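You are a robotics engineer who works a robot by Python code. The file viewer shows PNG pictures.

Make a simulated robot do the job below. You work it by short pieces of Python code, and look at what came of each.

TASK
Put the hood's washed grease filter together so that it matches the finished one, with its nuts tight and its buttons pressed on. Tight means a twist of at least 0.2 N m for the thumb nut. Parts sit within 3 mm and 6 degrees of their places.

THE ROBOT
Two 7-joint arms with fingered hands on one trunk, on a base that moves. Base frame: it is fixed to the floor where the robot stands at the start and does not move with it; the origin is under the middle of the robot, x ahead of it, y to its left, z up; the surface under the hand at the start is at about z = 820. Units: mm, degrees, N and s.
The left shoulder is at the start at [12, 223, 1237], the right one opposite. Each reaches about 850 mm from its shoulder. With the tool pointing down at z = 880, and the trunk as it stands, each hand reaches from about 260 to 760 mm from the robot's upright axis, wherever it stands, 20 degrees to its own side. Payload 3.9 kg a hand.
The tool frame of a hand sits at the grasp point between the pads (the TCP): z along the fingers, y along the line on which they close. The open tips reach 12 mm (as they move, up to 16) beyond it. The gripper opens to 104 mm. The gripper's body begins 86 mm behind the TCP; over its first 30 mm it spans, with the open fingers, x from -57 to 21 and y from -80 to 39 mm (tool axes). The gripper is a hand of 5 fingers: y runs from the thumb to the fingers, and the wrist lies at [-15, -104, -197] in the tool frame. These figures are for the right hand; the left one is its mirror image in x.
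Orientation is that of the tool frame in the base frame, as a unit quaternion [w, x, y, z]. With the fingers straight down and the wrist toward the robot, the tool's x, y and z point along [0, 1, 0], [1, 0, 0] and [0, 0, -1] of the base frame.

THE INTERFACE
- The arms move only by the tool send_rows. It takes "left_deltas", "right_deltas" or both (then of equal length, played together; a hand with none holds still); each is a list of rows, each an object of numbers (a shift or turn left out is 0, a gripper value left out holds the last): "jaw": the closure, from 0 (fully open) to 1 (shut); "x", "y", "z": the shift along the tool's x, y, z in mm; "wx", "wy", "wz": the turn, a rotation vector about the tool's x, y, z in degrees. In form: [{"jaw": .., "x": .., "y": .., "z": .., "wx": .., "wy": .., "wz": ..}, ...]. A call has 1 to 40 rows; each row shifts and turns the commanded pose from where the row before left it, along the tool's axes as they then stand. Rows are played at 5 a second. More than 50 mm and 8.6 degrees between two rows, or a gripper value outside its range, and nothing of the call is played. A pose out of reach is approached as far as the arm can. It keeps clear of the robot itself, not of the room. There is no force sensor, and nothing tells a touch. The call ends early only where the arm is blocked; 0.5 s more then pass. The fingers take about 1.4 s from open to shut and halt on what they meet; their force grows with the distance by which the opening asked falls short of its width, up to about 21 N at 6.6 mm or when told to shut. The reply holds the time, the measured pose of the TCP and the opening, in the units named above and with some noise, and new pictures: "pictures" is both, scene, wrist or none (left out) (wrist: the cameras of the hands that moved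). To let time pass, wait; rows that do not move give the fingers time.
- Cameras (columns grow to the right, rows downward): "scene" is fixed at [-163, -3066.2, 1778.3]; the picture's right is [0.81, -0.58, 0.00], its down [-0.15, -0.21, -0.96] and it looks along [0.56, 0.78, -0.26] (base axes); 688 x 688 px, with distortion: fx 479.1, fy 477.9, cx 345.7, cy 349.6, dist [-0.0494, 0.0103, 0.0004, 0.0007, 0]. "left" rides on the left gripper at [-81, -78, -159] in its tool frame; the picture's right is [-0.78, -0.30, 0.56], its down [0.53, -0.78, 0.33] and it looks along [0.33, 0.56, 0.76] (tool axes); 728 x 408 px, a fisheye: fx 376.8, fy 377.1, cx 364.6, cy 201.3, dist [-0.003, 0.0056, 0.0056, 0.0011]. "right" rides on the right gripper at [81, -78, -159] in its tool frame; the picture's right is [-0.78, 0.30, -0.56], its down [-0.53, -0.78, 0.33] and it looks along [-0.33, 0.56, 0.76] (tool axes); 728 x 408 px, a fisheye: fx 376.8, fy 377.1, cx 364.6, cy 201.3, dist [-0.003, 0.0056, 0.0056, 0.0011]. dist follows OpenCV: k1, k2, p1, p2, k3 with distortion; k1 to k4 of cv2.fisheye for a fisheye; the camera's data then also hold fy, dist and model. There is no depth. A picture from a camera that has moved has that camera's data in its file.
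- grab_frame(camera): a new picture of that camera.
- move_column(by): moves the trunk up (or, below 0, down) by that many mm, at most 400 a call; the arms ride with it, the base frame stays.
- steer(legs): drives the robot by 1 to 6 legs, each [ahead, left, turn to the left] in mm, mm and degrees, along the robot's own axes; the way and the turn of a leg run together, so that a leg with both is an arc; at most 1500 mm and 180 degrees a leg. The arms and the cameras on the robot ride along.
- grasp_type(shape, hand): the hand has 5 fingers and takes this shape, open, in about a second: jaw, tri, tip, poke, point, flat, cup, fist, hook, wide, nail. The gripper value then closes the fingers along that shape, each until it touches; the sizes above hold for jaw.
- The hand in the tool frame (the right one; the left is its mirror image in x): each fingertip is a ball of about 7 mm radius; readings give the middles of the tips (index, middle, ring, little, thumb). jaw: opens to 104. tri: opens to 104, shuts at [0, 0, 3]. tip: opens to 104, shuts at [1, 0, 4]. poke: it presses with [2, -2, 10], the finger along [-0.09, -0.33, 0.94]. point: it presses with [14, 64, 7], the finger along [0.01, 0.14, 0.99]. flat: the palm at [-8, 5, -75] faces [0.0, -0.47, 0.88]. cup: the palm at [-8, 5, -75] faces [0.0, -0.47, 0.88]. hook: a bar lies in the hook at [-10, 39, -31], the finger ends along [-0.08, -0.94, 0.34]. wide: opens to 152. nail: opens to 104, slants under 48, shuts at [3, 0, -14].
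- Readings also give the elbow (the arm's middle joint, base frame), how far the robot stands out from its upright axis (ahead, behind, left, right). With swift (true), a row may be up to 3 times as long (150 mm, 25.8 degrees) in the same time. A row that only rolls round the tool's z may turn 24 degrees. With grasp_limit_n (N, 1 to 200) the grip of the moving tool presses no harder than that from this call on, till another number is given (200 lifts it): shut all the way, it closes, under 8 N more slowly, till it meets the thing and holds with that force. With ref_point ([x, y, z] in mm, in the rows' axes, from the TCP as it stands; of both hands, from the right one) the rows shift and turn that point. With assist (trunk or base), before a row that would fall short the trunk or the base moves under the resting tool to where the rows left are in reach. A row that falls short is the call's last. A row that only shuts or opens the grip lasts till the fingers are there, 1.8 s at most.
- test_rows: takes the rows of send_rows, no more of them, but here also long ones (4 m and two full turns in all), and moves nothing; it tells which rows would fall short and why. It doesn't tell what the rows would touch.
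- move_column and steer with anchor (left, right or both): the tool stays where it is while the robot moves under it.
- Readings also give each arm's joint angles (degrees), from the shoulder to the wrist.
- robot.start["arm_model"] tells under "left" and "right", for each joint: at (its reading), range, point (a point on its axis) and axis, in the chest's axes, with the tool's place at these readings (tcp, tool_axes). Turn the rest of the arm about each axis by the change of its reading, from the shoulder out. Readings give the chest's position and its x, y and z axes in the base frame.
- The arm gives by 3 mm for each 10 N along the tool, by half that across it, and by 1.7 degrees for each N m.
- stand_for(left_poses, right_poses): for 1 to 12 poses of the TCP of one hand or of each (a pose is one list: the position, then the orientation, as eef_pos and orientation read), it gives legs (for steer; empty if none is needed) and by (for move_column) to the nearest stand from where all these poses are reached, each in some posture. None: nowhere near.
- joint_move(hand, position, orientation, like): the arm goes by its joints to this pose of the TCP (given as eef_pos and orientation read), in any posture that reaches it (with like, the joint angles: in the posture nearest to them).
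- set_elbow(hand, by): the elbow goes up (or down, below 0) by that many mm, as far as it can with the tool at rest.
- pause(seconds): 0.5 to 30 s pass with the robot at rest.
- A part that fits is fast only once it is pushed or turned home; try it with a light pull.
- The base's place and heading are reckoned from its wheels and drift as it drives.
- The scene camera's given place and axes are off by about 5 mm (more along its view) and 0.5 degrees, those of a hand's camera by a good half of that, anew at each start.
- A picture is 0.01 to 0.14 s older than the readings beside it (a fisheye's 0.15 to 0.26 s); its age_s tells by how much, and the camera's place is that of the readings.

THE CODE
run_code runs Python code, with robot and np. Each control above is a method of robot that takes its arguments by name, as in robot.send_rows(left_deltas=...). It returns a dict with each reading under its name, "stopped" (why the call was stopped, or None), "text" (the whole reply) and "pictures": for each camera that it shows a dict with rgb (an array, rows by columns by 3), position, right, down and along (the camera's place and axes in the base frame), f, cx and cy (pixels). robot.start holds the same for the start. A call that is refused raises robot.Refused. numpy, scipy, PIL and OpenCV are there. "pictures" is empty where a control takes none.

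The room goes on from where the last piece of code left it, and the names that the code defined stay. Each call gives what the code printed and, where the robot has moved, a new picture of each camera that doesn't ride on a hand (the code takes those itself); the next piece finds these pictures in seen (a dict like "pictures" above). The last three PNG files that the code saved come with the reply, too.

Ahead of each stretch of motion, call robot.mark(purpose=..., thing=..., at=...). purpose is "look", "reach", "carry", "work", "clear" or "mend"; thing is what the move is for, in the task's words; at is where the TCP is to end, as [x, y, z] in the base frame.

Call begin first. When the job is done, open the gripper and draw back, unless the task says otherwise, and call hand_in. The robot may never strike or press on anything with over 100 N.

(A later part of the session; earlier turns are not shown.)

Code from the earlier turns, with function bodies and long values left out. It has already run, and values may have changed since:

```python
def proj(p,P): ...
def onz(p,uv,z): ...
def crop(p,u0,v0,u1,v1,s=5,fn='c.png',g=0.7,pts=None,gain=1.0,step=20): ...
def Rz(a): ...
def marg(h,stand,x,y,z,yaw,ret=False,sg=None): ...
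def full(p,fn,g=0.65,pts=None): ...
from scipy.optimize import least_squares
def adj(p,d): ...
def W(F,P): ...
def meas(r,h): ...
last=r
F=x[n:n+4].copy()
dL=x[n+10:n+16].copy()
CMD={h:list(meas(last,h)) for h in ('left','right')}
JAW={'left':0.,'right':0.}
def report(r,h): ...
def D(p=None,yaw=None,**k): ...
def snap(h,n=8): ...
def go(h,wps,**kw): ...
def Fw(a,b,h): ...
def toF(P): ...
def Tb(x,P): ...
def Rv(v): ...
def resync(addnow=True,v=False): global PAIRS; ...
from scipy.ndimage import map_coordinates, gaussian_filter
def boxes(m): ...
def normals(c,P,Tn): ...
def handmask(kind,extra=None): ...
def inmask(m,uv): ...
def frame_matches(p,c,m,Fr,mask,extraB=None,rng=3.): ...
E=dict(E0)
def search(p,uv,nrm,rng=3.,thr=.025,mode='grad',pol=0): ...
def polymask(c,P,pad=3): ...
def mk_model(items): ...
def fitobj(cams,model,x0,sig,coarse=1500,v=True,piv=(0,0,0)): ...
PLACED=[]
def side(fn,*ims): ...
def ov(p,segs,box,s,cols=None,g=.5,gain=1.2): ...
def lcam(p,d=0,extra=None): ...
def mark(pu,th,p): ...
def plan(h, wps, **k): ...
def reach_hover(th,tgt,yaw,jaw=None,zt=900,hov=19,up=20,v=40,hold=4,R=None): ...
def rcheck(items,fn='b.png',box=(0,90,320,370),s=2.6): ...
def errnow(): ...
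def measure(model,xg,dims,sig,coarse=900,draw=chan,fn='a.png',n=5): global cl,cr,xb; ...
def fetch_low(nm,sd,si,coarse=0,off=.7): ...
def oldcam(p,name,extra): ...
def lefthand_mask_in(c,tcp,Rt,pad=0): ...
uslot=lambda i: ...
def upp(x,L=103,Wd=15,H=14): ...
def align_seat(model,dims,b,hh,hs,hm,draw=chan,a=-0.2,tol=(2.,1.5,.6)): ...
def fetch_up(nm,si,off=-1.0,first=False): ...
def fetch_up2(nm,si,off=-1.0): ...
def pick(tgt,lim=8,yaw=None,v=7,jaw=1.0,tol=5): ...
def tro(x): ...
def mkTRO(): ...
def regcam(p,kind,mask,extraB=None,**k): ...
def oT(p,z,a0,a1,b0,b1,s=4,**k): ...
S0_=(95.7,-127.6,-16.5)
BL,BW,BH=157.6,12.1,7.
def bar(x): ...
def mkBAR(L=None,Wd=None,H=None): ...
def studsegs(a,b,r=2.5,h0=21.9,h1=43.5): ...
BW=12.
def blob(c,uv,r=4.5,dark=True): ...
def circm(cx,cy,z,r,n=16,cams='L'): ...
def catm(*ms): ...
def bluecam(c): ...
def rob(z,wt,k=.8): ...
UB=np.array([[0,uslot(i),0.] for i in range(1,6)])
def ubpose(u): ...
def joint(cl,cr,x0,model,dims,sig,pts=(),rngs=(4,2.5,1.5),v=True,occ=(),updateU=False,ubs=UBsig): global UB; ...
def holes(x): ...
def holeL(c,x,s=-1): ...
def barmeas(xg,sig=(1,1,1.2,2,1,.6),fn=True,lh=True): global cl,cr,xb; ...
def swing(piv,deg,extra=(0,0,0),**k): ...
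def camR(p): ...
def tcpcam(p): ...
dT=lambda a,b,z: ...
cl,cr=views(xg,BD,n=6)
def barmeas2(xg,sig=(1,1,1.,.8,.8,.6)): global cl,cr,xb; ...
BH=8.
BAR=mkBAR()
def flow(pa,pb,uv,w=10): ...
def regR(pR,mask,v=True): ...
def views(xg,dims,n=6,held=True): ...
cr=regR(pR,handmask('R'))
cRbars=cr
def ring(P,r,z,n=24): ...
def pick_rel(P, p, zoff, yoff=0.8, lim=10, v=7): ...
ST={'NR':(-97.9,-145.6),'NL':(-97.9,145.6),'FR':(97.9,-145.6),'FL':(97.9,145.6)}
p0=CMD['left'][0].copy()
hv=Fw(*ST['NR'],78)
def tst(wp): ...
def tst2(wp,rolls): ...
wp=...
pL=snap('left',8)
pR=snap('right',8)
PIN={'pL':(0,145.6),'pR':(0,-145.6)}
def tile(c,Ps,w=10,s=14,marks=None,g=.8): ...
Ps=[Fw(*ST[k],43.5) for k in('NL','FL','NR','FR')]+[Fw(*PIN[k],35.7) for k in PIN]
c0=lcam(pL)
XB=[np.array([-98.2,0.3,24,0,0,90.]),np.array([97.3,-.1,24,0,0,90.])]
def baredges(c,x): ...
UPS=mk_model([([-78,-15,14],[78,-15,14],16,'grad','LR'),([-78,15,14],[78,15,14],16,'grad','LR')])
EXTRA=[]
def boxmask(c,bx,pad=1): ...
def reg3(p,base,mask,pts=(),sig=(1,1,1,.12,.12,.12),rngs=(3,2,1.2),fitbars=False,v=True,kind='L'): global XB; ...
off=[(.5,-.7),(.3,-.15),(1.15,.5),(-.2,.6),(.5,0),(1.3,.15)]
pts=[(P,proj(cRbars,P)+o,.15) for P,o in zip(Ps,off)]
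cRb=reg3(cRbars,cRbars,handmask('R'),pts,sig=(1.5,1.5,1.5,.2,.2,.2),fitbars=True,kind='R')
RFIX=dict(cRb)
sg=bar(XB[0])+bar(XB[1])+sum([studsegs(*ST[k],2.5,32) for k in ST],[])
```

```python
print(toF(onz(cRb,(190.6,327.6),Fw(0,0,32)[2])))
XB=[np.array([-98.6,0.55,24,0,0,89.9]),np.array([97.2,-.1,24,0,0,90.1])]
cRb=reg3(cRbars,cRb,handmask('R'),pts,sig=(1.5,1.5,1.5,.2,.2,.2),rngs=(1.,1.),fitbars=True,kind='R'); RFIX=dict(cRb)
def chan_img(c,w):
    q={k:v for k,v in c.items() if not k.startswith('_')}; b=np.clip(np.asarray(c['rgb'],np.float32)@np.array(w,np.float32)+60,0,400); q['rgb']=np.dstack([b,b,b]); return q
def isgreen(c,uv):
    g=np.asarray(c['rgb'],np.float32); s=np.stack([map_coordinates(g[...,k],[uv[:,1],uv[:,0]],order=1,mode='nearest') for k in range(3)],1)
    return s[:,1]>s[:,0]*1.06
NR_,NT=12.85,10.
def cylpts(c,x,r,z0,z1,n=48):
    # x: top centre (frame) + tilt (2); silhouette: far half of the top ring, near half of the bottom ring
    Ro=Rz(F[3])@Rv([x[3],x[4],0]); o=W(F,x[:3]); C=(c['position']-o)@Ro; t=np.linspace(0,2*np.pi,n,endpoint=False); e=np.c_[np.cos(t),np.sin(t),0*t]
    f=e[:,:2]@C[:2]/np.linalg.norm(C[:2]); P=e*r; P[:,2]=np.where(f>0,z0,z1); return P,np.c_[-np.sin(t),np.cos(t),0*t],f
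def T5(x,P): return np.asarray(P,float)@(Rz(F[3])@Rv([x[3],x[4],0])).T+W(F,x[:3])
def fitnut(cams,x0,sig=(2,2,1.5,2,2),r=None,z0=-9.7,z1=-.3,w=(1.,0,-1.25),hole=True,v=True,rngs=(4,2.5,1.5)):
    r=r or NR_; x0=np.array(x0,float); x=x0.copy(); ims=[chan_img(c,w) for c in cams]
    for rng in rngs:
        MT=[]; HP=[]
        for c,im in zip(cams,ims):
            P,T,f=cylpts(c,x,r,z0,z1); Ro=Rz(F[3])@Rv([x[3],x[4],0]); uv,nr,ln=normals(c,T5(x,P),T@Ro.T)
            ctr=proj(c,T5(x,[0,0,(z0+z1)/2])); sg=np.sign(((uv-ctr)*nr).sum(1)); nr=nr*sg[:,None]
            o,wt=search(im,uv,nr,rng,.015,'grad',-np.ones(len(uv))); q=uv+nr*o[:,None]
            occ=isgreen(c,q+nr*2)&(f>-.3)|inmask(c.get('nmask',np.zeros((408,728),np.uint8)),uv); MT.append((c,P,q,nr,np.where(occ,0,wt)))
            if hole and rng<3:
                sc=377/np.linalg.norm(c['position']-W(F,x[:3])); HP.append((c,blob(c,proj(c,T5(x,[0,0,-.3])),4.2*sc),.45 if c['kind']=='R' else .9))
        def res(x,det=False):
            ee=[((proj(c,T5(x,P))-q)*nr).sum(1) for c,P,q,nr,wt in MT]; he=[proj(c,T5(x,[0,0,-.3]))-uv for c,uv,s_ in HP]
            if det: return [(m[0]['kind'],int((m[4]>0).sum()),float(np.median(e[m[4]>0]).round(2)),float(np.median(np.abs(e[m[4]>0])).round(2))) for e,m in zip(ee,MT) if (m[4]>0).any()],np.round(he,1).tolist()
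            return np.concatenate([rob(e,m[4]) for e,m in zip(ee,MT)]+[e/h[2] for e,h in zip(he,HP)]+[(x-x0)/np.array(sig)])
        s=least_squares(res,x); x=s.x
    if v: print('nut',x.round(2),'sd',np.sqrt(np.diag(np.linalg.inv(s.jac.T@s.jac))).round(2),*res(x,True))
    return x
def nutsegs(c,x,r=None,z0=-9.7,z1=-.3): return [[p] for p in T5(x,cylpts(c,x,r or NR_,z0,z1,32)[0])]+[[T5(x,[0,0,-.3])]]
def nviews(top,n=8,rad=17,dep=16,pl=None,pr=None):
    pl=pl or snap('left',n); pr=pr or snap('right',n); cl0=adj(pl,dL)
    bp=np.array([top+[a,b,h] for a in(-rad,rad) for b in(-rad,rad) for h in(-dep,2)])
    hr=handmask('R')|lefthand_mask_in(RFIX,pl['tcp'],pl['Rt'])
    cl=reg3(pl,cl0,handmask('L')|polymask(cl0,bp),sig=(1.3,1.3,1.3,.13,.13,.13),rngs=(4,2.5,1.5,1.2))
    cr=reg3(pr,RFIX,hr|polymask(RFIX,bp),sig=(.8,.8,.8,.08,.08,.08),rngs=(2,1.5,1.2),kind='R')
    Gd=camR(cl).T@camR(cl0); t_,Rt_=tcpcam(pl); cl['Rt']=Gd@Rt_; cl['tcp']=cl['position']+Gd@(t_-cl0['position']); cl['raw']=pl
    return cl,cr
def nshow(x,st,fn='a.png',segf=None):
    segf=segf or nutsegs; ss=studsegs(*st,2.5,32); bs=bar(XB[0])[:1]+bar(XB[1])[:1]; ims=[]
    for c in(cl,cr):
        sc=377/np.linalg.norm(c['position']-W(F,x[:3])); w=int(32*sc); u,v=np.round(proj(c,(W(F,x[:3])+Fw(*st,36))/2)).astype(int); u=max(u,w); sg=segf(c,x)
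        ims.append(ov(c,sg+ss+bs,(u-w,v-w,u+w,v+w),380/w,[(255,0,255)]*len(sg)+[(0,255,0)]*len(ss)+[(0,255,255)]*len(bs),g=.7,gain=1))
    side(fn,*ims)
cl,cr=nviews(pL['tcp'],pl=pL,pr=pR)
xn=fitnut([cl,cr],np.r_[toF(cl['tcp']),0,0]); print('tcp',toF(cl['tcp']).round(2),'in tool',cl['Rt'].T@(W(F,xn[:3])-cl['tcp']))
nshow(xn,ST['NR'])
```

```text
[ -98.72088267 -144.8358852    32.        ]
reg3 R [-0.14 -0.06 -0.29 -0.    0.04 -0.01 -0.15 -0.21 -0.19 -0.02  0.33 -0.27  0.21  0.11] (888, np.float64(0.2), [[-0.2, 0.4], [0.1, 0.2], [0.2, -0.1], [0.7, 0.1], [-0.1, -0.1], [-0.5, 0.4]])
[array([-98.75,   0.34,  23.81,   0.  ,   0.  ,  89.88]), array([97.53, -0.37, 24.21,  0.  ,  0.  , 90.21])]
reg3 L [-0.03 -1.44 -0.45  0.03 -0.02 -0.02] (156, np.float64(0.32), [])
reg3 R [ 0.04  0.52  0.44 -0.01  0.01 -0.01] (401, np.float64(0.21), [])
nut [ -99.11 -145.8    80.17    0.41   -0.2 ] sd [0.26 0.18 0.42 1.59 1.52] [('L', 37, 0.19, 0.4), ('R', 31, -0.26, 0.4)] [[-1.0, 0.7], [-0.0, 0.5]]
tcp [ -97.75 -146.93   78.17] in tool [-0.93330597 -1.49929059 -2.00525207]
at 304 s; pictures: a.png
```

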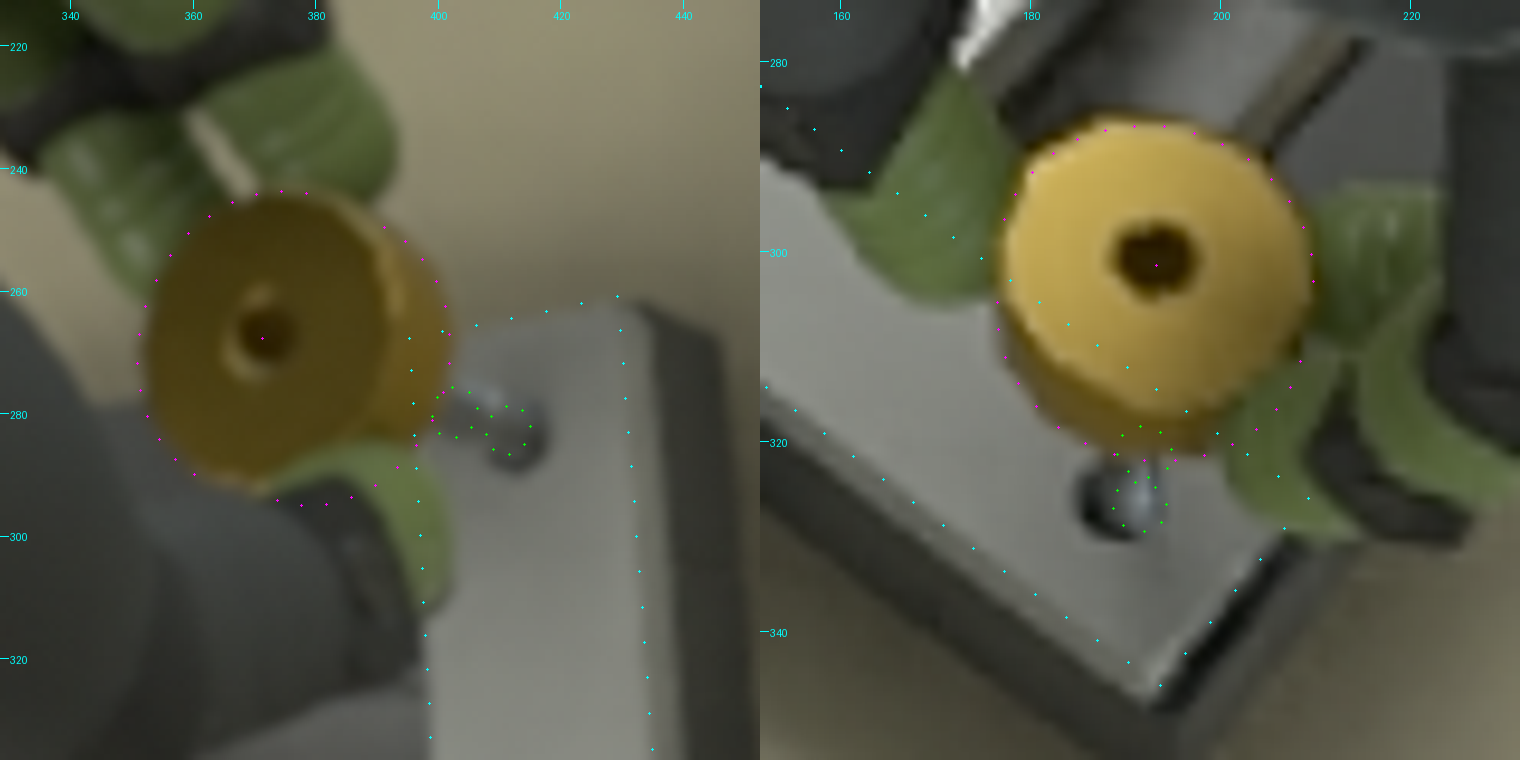

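```python
c=dict(cRb); c['omask']=handmask('R')
z32=Fw(0,0,32)[2]
A_=toF(onz(c,(187.5,93.5),z32)); B_=toF(onz(c,(363,198.5),z32)); print(A_,B_)
d=B_-A_; ang=np.degrees(np.arctan2(-d[1],-d[0])); ctr=(A_+B_)/2; print(np.linalg.norm(d),ang)
xr=fitobj([c],BAR,np.array([ctr[0]+12,ctr[1],24,0,0,ang]),(4,4,.1,.05,.05,1),coarse=1500)
marks=bar(xr)[:1]
for s_ in(1,-1):
    marks+=[[Tb(xr,[s_*145.6,0,8+h])] for h in(0,5,10,15,20)]
    marks+=[[Tb(xr,[s_*145.6,-97.9,h-24])] for h in(21.9,41.9,46.9,51.9,56.9)]
side('a.png',ov(c,marks,(180,55,255,110),10,g=.7,gain=1),ov(c,marks,(340,135,410,205),8,g=.7,gain=1))
```

```text
[178.36014694 100.03907623  32.        ] [ 181.91432261 -208.34214117   32.        ]
308.40169812336677 90.66031988403125
obj [194.28 -57.81  24.    -0.01   0.    91.81] sd [0.26 0.74 0.1  0.05 0.05 0.17] [('R', 89, 91, 0.13)]
at 304 s; pictures: a.png
```

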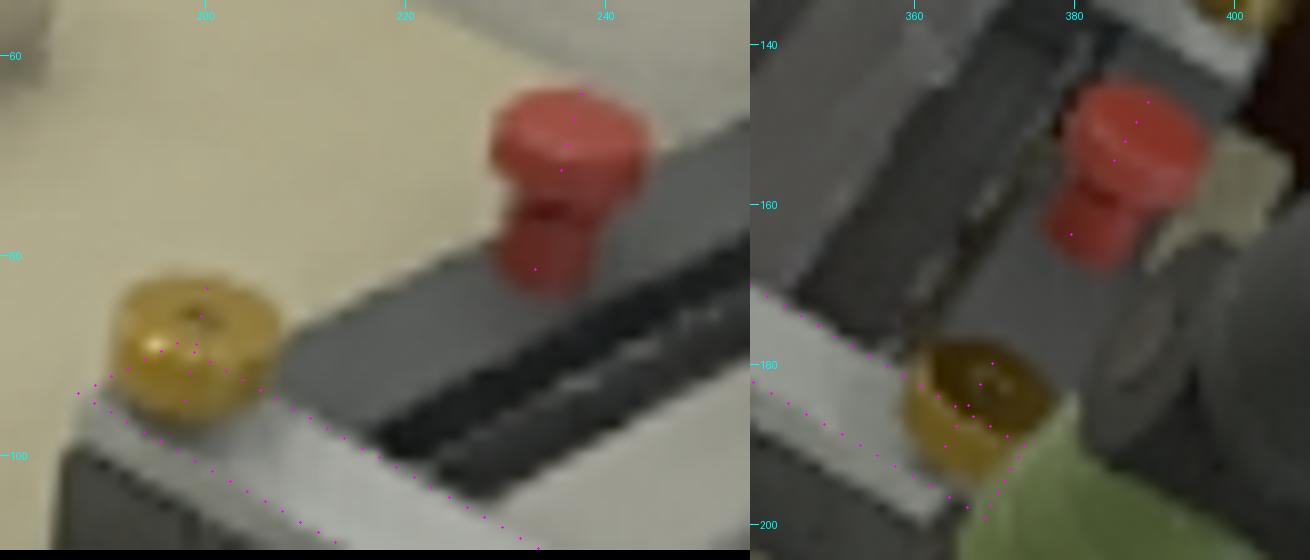

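```python
def nmove(xn,tgt,**k):
    return dict(p=CMD['left'][0]+Fw(*tgt)-W(F,xn[:3]),**k)
def nmeas(st,hg,fn='a.png',sig=(1.5,1.5,2,1.5,1.5)):
    global cl,cr,xn
    cl,cr=nviews(Fw(*st,hg)); xn=fitnut([cl,cr],np.r_[st,hg,0,0],sig=sig)
    print('off',(xn[:2]-st).round(2),'h',xn[2].round(2),'tcp',toF(cl['tcp']).round(2),'in tool',(cl['Rt'].T@(W(F,xn[:3])-cl['tcp'])).round(2),'err',errnow().round(1))
    if fn: nshow(xn,st,fn)
st=np.array(ST['NR']); xn[0]+=.15
go('left',[nmove(xn,(*st,76),v=5),nmove(xn,(*st,60.5),v=5)],blend=.4,hold=4)
nmeas(st,60.5)
```

```text
t 306.1 left pos [ 539.9 -292.3  879.8] yaw -59.98 err [-3.2  0.  -0.2] [ 0.13 -0.07  0.03] gap 18.6 stop None
   tips [[-8.7, 15.7, 4.6], [8.1, 16.0, 3.8], [-0.7, -18.0, 3.5]] q [57.5, 21.1, -75.4, 93.6, 43.1, -59.7, 28.0] elb [451.9, 105.4, 1070.4]
reg3 L [-1.04 -1.07 -0.28  0.02 -0.05  0.03] (140, np.float64(0.35), [])
reg3 R [ 0.22  0.66  0.66  0.    0.01 -0.04] (337, np.float64(0.22), [])
nut [ -97.93 -144.51   59.42    0.22   -0.2 ] sd [0.25 0.16 0.41 1.29 1.24] [('L', 38, 0.04, 0.31), ('R', 32, -0.32, 0.34)] [[-0.7, 0.6], [-0.1, 0.3]]
off [-0.03  1.09] h 59.42 tcp [ -96.79 -145.04   58.44] in tool [-0.91 -0.87 -0.98] err [-3.2  0.  -0.2]
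at 306 s; pictures: scene, a.png
```

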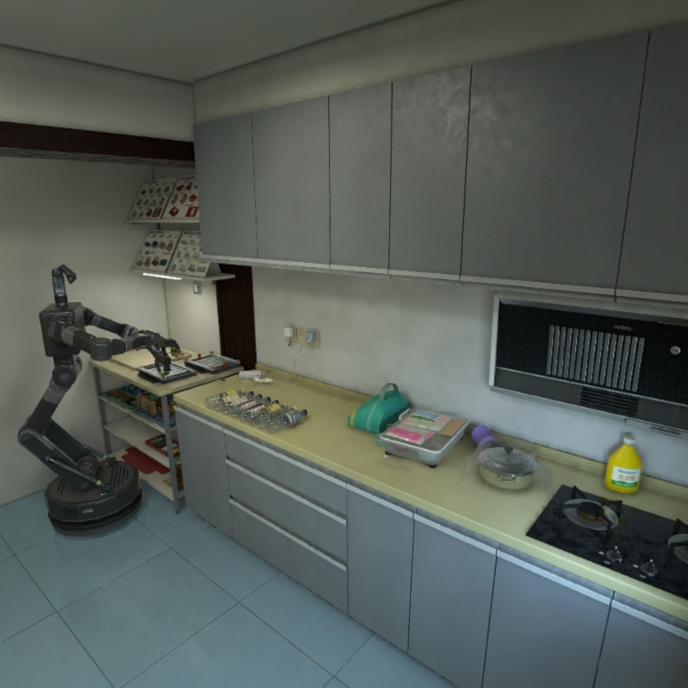

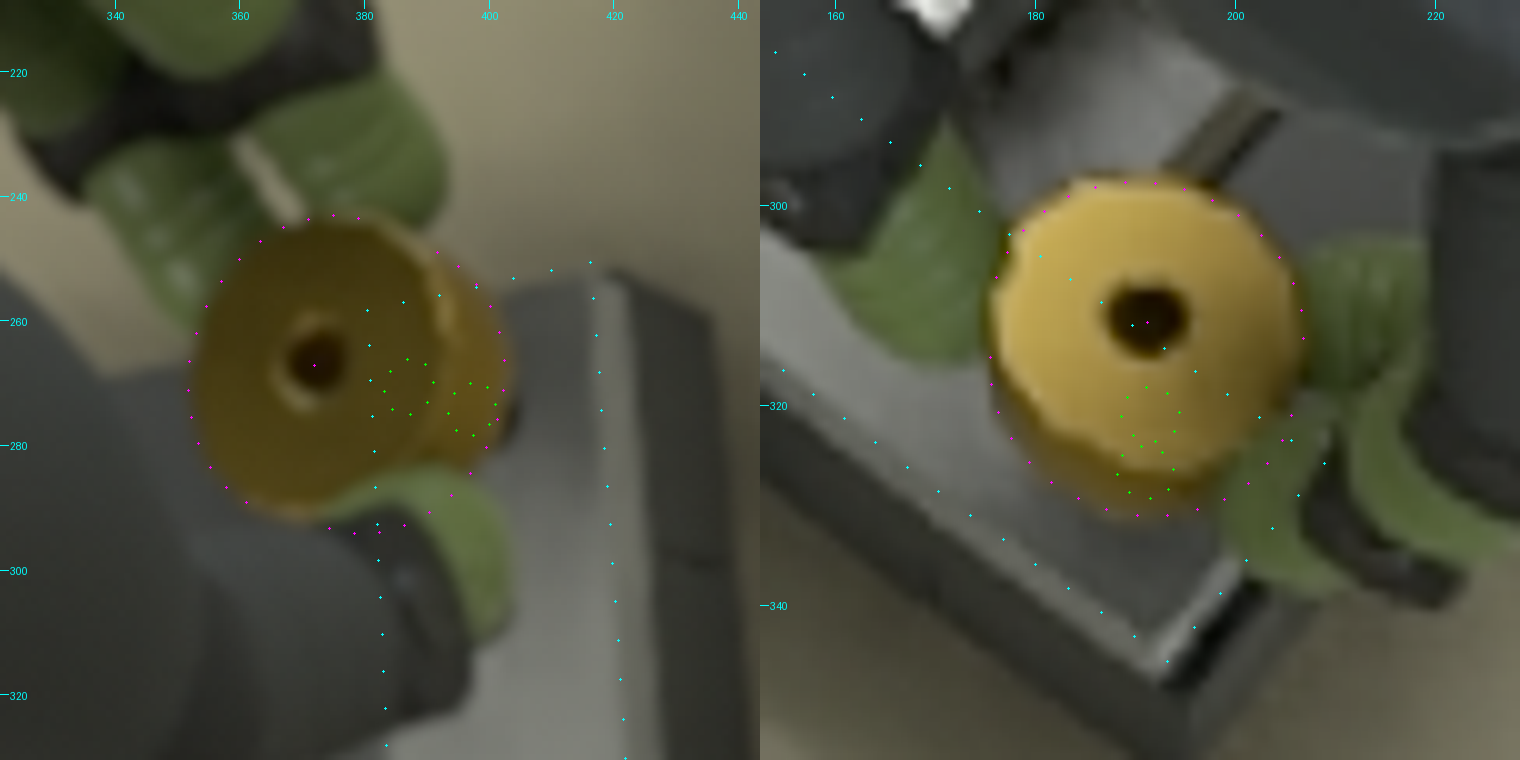

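```python
go('left',[nmove(xn,(*st,59.3),t=2),nmove(xn,(*st,55.5),v=1.5)],blend=0,hold=4)
nmeas(st,56.5)
```

```text
t 308.0 left pos [ 541.4 -293.   876.1] yaw -59.98 err [-2.   0.4 -0. ] [0.21 0.07 0.03] gap 18.7 stop None
   tips [[-8.7, 15.7, 4.6], [8.1, 16.0, 3.8], [-0.7, -18.0, 3.5]] q [57.2, 20.7, -75.6, 92.8, 42.9, -59.2, 27.8] elb [448.7, 103.4, 1070.4]
reg3 L [-1.56 -0.33  0.14 -0.01 -0.07  0.03] (142, np.float64(0.29), [])
reg3 R [ 0.02  0.46  0.44  0.    0.   -0.02] (321, np.float64(0.22), [])
nut [ -98.15 -145.61   55.49    0.37   -0.16] sd [0.26 0.16 0.43 1.3  1.24] [('L', 37, 0.02, 0.33), ('R', 32, -0.23, 0.37)] [[-0.6, 0.7], [-0.2, 0.2]]
off [-0.25 -0.01] h 55.49 tcp [ -96.79 -146.33   54.5 ] in tool [-1.07 -1.12 -0.99] err [-2.   0.4 -0. ]
at 308 s; pictures: scene, a.png
```

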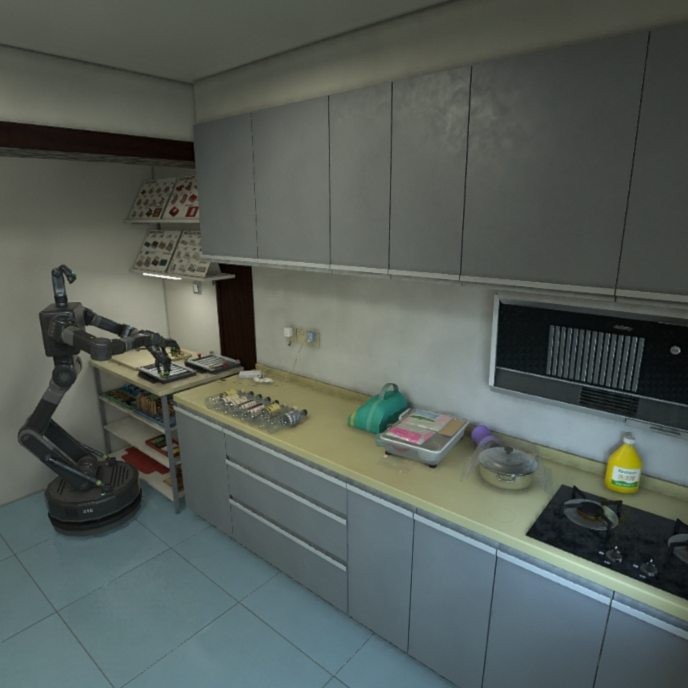

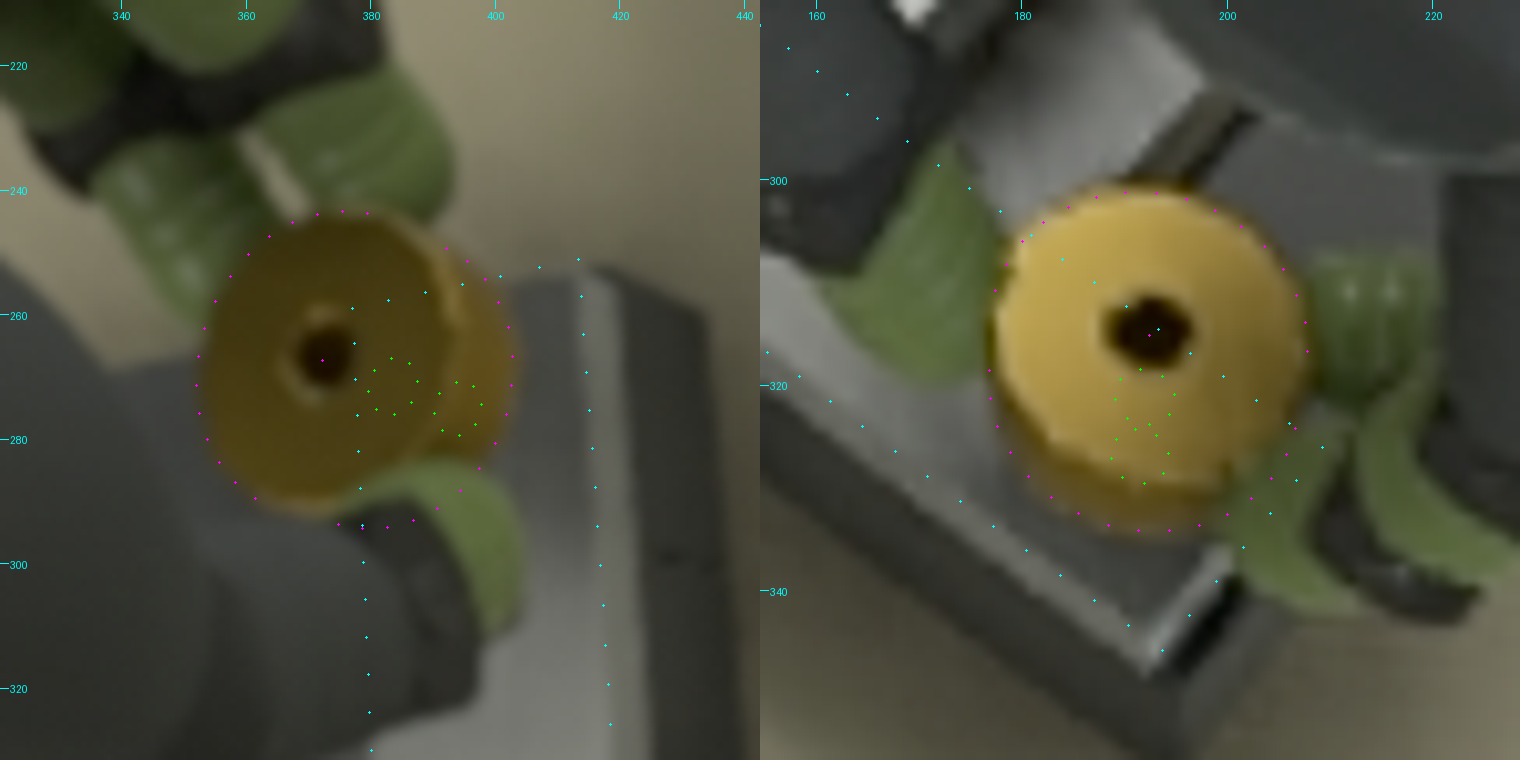

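```python
go('left',[nmove(xn,(st[0]-.1,st[1],52.3),v=1.2)],blend=0,hold=4)
nmeas(st,53.5)
```

```text
t 309.5 left pos [ 540.8 -293.3  872.3] yaw -59.98 err [-2.7  0.1 -0.6] [ 0.13 -0.07  0.03] gap 18.7 stop None
   tips [[-8.7, 15.7, 4.6], [8.1, 15.7, 4.5], [-0.6, -19.3, 2.9]] q [56.9, 20.8, -75.7, 92.5, 42.7, -58.7, 27.6] elb [450.6, 108.3, 1069.2]
reg3 L [-1.47 -0.9   0.83  0.03 -0.07  0.02] (131, np.float64(0.26), [])
reg3 R [ 0.01  0.47  0.18 -0.01  0.01 -0.01] (307, np.float64(0.22), [])
nut [ -98.88 -144.94   52.66    0.25   -0.24] sd [0.26 0.16 0.41 1.3  1.22] [('L', 37, -0.05, 0.36), ('R', 35, 0.0, 0.3)] [[-0.9, 0.7], [-0.2, 0.3]]
off [-0.98  0.66] h 52.66 tcp [ -97.07 -145.92   51.5 ] in tool [-1.4  -1.49 -1.16] err [-2.7  0.1 -0.6]
at 310 s; pictures: scene, a.png
```

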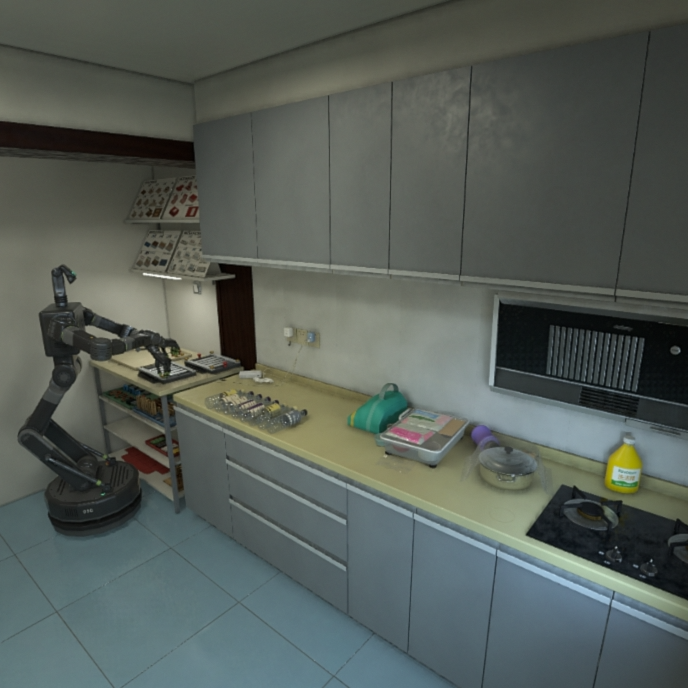

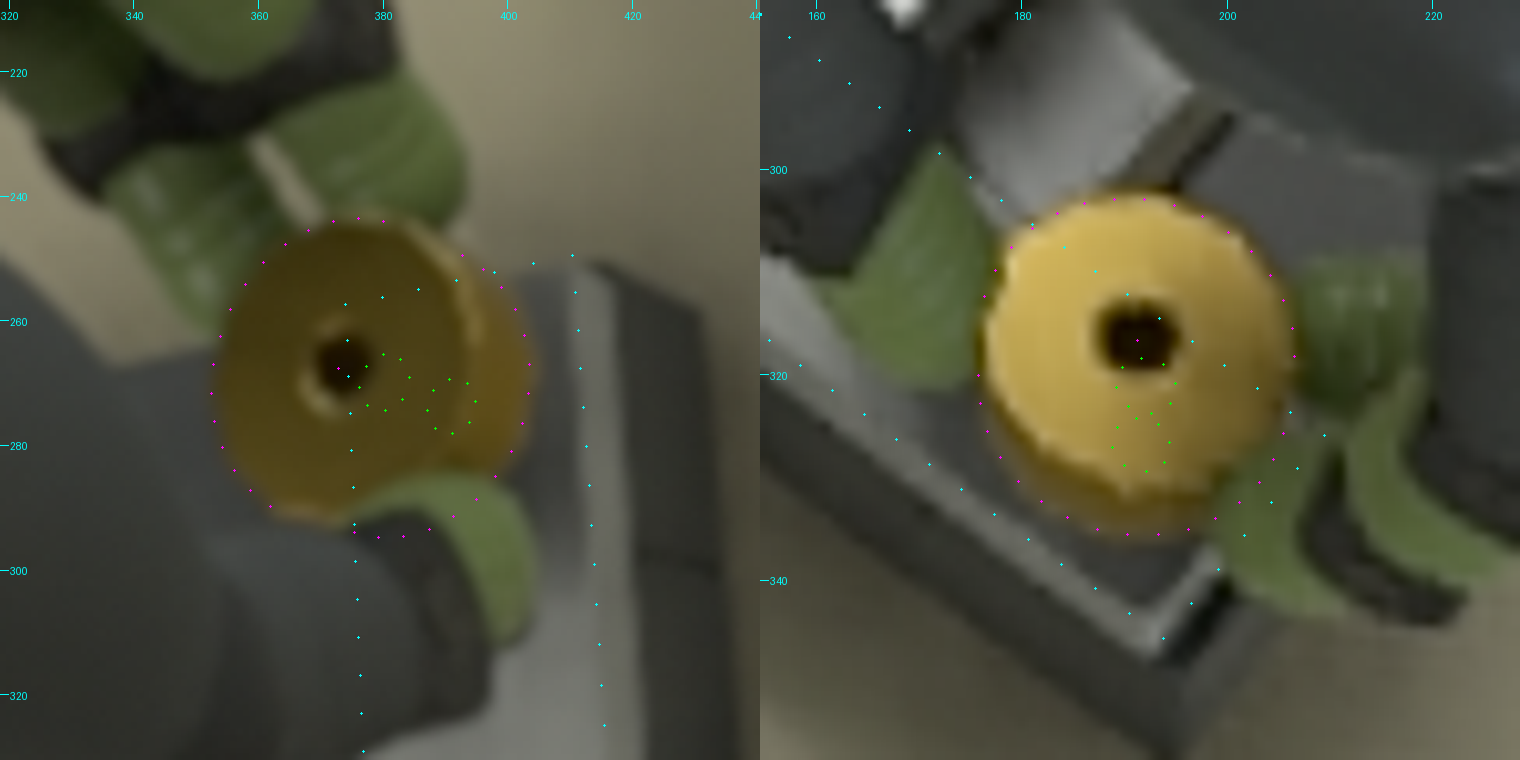

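```python
go('left',[nmove(xn,(st[0]-.3,st[1]+.2,52.4),t=1),nmove(xn,(st[0]-.3,st[1]+.2,49.5),v=1.2)],blend=0,hold=4)
nmeas(st,50.5)
```

```text
t 311.2 left pos [ 540.8 -294.3  873.2] yaw -59.98 err [-3.5 -0.6  3.4] [ 0.02 -0.1   0.03] gap 18.7 stop None
   tips [[-9.8, 15.0, 4.4], [8.1, 15.7, 4.5], [-0.6, -19.3, 2.9]] q [56.8, 20.6, -75.6, 92.3, 42.7, -58.5, 27.5] elb [453.0, 102.8, 1066.7]
reg3 L [-1.33 -0.24 -0.09 -0.02 -0.07 -0.01] (121, np.float64(0.26), [])
reg3 R [-0.13  0.48  0.3   0.01  0.   -0.03] (314, np.float64(0.21), [])
nut [ -98.51 -145.02   51.81    0.05   -0.25] sd [0.27 0.17 0.45 1.31 1.22] [('L', 38, 0.04, 0.33), ('R', 32, -0.33, 0.44)] [[-0.7, 0.8], [-0.1, 0.3]]
off [-0.61  0.58] h 51.81 tcp [ -96.68 -146.57   50.22] in tool [-1.25 -2.05 -1.59] err [-3.5 -0.6  3.4]
at 311 s; pictures: scene, a.png
```

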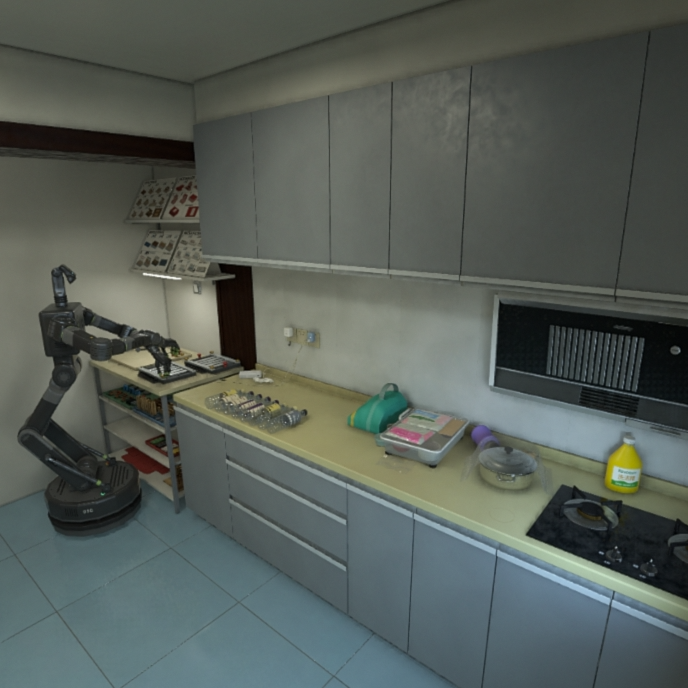

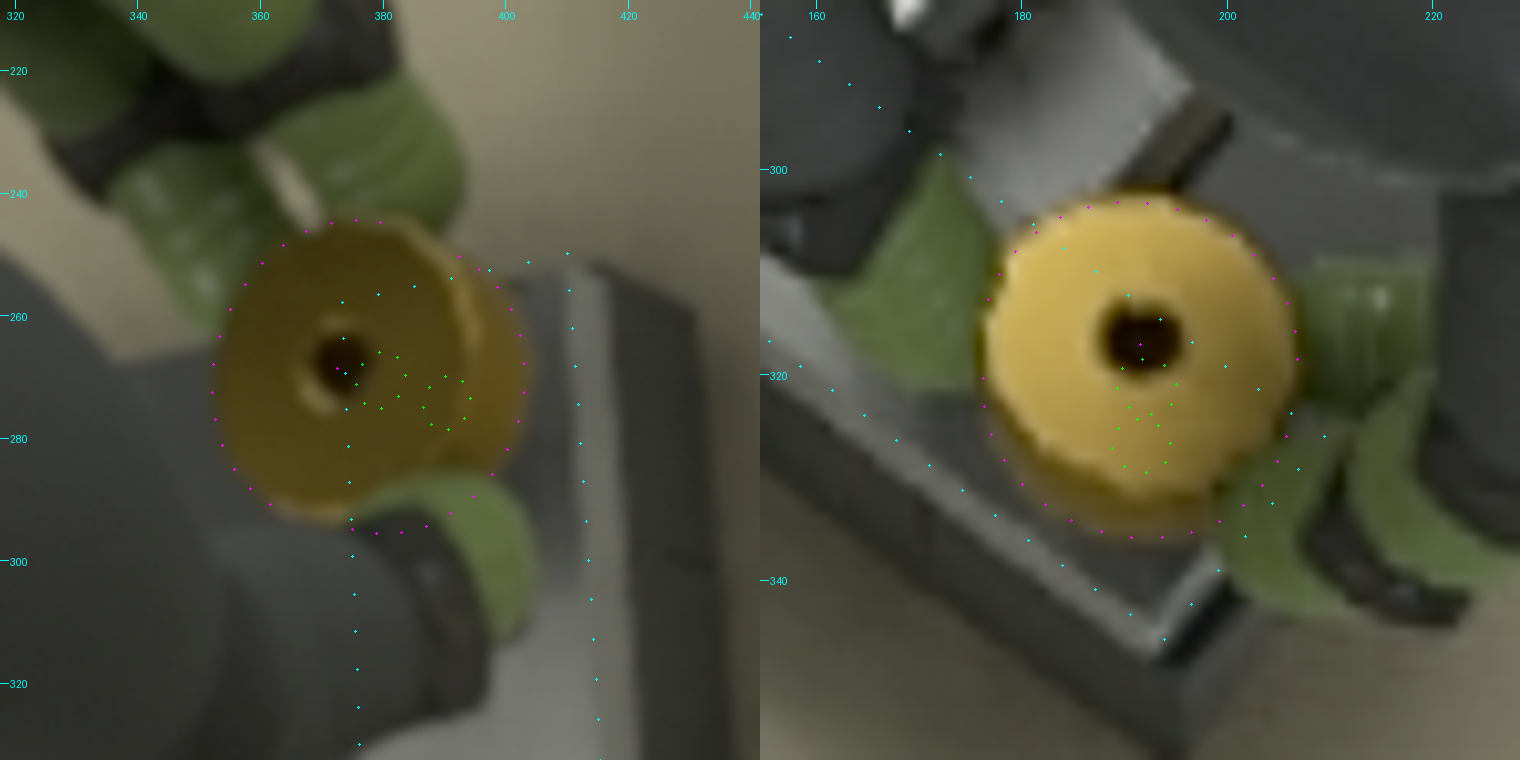

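```python
for k in ST: print(k,[(y,int(marg('left',S0_,*Fw(*ST[k],50),y))) for y in(-180,-165,-150,-135,-120,-100,-85,-75,15,30,45,60,70)])
NT_=np.array([-1.0,-1.4,0.])
for n in (4,5,6):
    try: print(n,robot.test_rows(left_deltas=[dict(wz=20.)]*n,ref_point=list(NT_))['text'][:200])
    except Exception as e: print('ERR',e)
```

```text
Traceback (most recent call last):
  File "code146", line 1, in <module>
    for k in ST: print(k,[(y,int(marg('left',S0_,*Fw(*ST[k],50),y))) for y in(-180,-165,-150,-135,-120,-100,-85,-75,15,30,45,60,70)])
                                 ~~~~^^^^^^^^^^^^^^^^^^^^^^^^^^^^^
  File "code9", line 36, in marg
    sx,sy,sh,by=stand
    ^^^^^^^^^^^
ValueError: not enough values to unpack (expected 4, got 3)
at 311 s; pictures: none, as the robot has not moved
```

```python
for k in ST: print(k,[(y,int(marg('left',S0_+(0,),*Fw(*ST[k],50),y))) for y in(-180,-165,-150,-135,-120,-100,-85,-75,15,30,45,60,70)])
NT_=np.array([-1.0,-1.4,0.])
for n in (4,5,6):
    try: print(n,robot.test_rows(left_deltas=[dict(wz=20.)]*n,ref_point=[*map(float,NT_)])['text'][:200])
    except Exception as e: print('ERR',e)
```

```text
NR [(-180, -99), (-165, 15), (-150, 24), (-135, 31), (-120, 37), (-100, 42), (-85, 44), (-75, 45), (15, 23), (30, 18), (45, 14), (60, 10), (70, 7)]
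NL [(-180, 32), (-165, 37), (-150, 43), (-135, 43), (-120, 38), (-100, 31), (-85, 26), (-75, 22), (15, 10), (30, 13), (45, 14), (60, 5), (70, 3)]
FR [(-180, -99), (-165, -99), (-150, -99), (-135, -99), (-120, -99), (-100, -99), (-85, -99), (-75, 26), (15, 23), (30, 14), (45, -99), (60, -99), (70, -99)]
FL [(-180, -99), (-165, -99), (-150, 18), (-135, 26), (-120, 34), (-100, 46), (-85, 54), (-75, 61), (15, 44), (30, 37), (45, 33), (60, 29), (70, 25)]
4 every row is in reach
left fingertips at the last pose, as now bent (base frame): [[523.0, -297.0, 865.0], [534.0, -310.0, 865.0], [560.0, -311.0, 935.0], [568.0, -320.0, 940.0], [555.0, -281.0, 866.0
5 every row is in reach
left fingertips at the last pose, as now bent (base frame): [[523.0, -291.0, 865.0], [529.0, -307.0, 865.0], [552.0, -316.0, 935.0], [557.0, -327.0, 940.0], [558.0, -287.0, 866.0
6 left hand would fall short: row 6 (row 6: joint 4 at its end (1 is at the shoulder); short by 1.0 mm and 7.0 degrees; the last pose is in reach with the trunk moved by -150.0 mm; with assist the robot
at 311 s; pictures: scene
```

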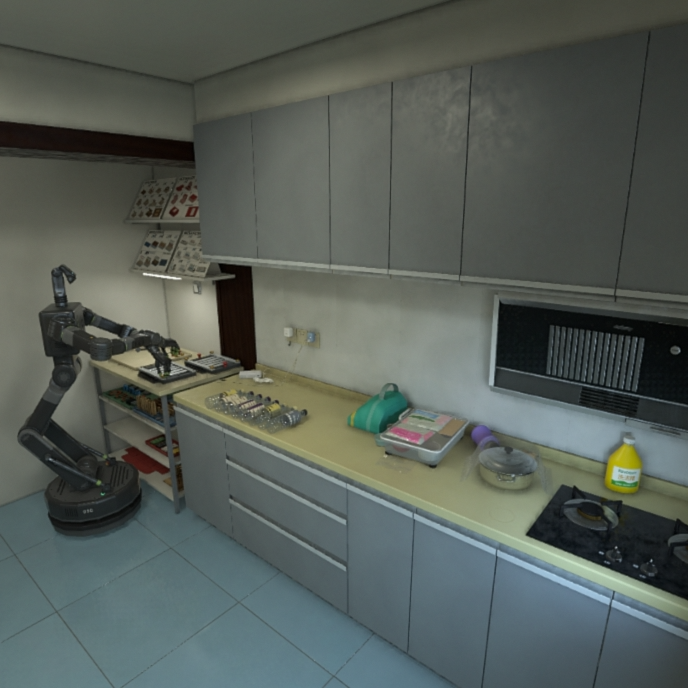

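```python
def rollrows(deg,step=18,ramp=True):
    n=max(1,int(np.ceil(abs(deg)/step+(.9 if ramp else 0)))); w=np.ones(n)
    if ramp and n>=3: w[0]=w[-1]=.55
    return [dict(wz=float(deg*x/w.sum())) for x in w]
def sendrows(rows,n=None,quiet=False,**kw):
    global last
    n=NT_ if n is None else np.array(n,float)
    r=robot.send_rows(left_deltas=rows,ref_point=[*map(float,n)],**kw); last=r
    p,R=CMD['left']
    for w_ in rows:
        q=p+R@n+R@np.array([w_.get(k,0.) for k in 'xyz']); R=R@Rv([w_.get(k,0.) for k in('wx','wy','wz')]); p=q-R@n
        if 'jaw' in w_: JAW['left']=w_['jaw']
    CMD['left']=[p,R]
    bad=[k for k in r if 'out of reach' in k or 'short' in k or 'blocked' in k]
    if not quiet or bad or r['stopped']: report(r,'left')
    if bad or r['stopped']:
        print('!!',r['text']); CMD['left']=list(meas(r,'left')); raise RuntimeError('fell short')
    return r
mark('work','thumb nut',CMD['left'][0])
sendrows(rollrows(88,15)+[dict(x=0.)]*3)
nmeas(st,51.8)
```

```text
t 313.3 left pos [ 540.4 -294.4  872.8] yaw -148.31 err [-1.7  0.1  3. ] [ 0.05  0.11 -0.3 ] gap 19.3 stop None
   tips [[-8.7, 16.4, 3.7], [8.1, 15.7, 4.7], [-0.5, -17.1, 3.4]] q [67.2, 1.9, -74.0, 44.0, 100.5, -85.5, -95.3] elb [457.0, -5.4, 1115.0]
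reg3 L [-0.38  0.26 -0.05 -0.14 -0.04 -0.1 ] (110, np.float64(0.18), [])
reg3 R [ 0.91  0.64 -0.33  0.    0.02 -0.02] (541, np.float64(0.14), [])
nut [ -97.74 -142.8    54.6     0.35   -1.1 ] sd [0.21 0.25 0.39 1.33 1.37] [('L', 29, 0.34, 0.39)] [[1.0, -1.8], [1.8, -0.1]]
off [0.16 2.8 ] h 54.6 tcp [ -98.23 -147.23   49.65] in tool [-3.96 -2.   -4.97] err [-1.7  0.1  3. ]
at 313 s; pictures: scene, a.png
```

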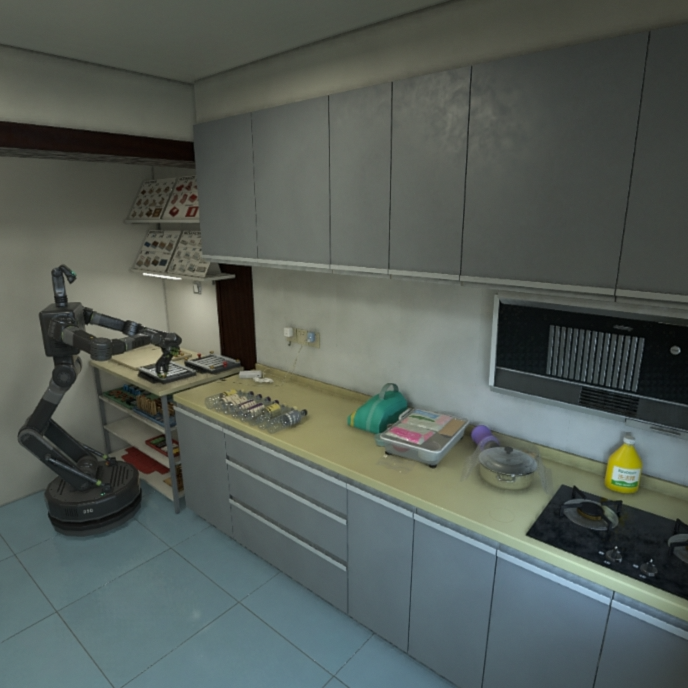

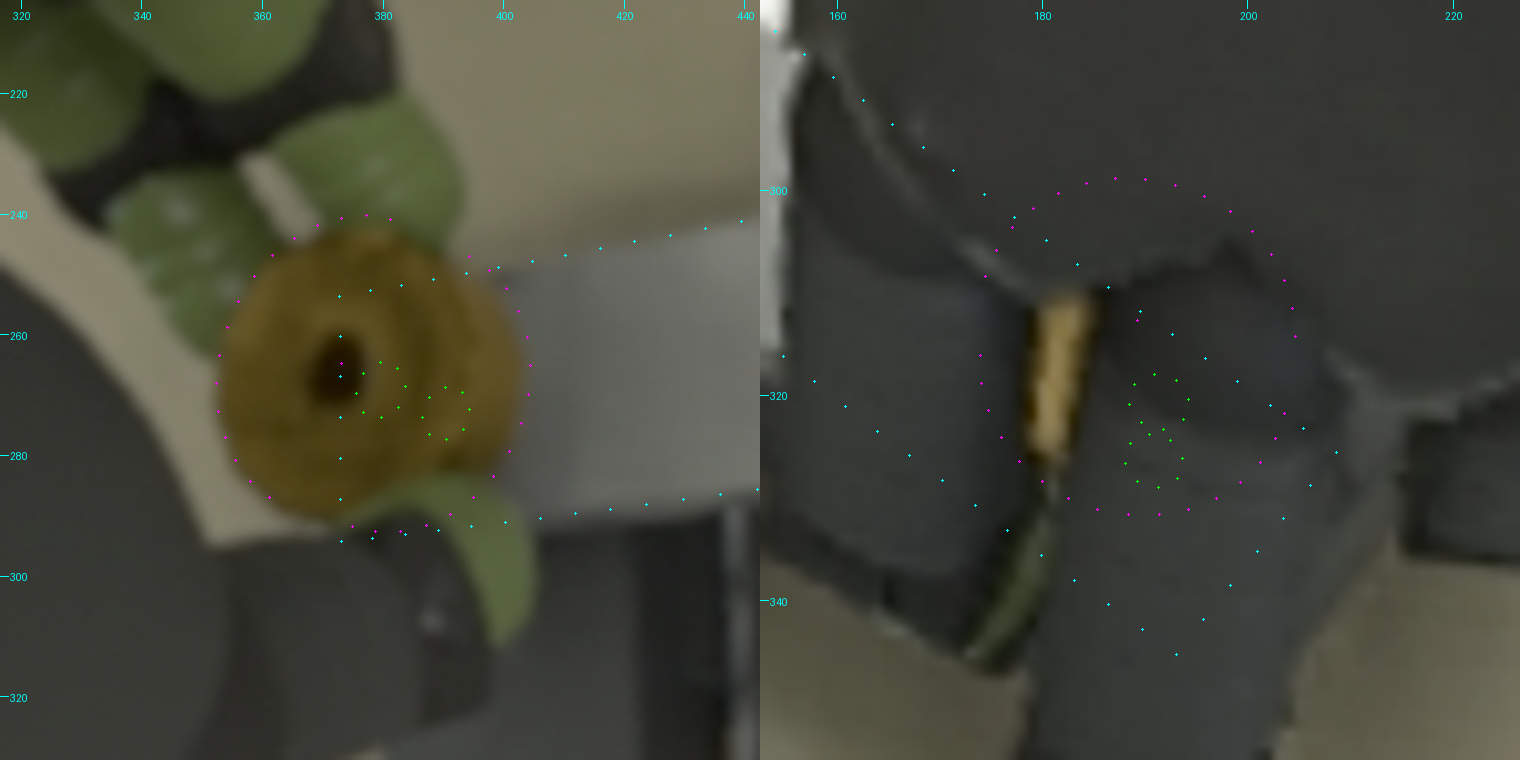

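```python
sendrows([dict(z=-2.0,jaw=0.655),dict(x=0.)]+rollrows(-138,22)+[dict(x=0.)]*3)
pL=snap('left',6); pR=snap('right',6)
side('a.png',crop(pL,300,190,460,340,5,None,.7),crop(pR,110,250,260,380,5.8,None,.7))
```

```text
t 316.1 left pos [ 543.6 -291.2  871.5] yaw -10.39 err [-0.7  1.  -0.3] [ 0.08  0.08 -0.38] gap 35.9 stop None
   tips [[-8.9, 23.8, 3.8], [7.4, 25.3, 3.6], [-0.4, -26.2, 2.9]] q [51.3, 9.0, -72.8, 91.6, 15.0, -90.7, 76.3] elb [425.9, 43.2, 1035.9]
at 316 s; pictures: scene, a.png
```

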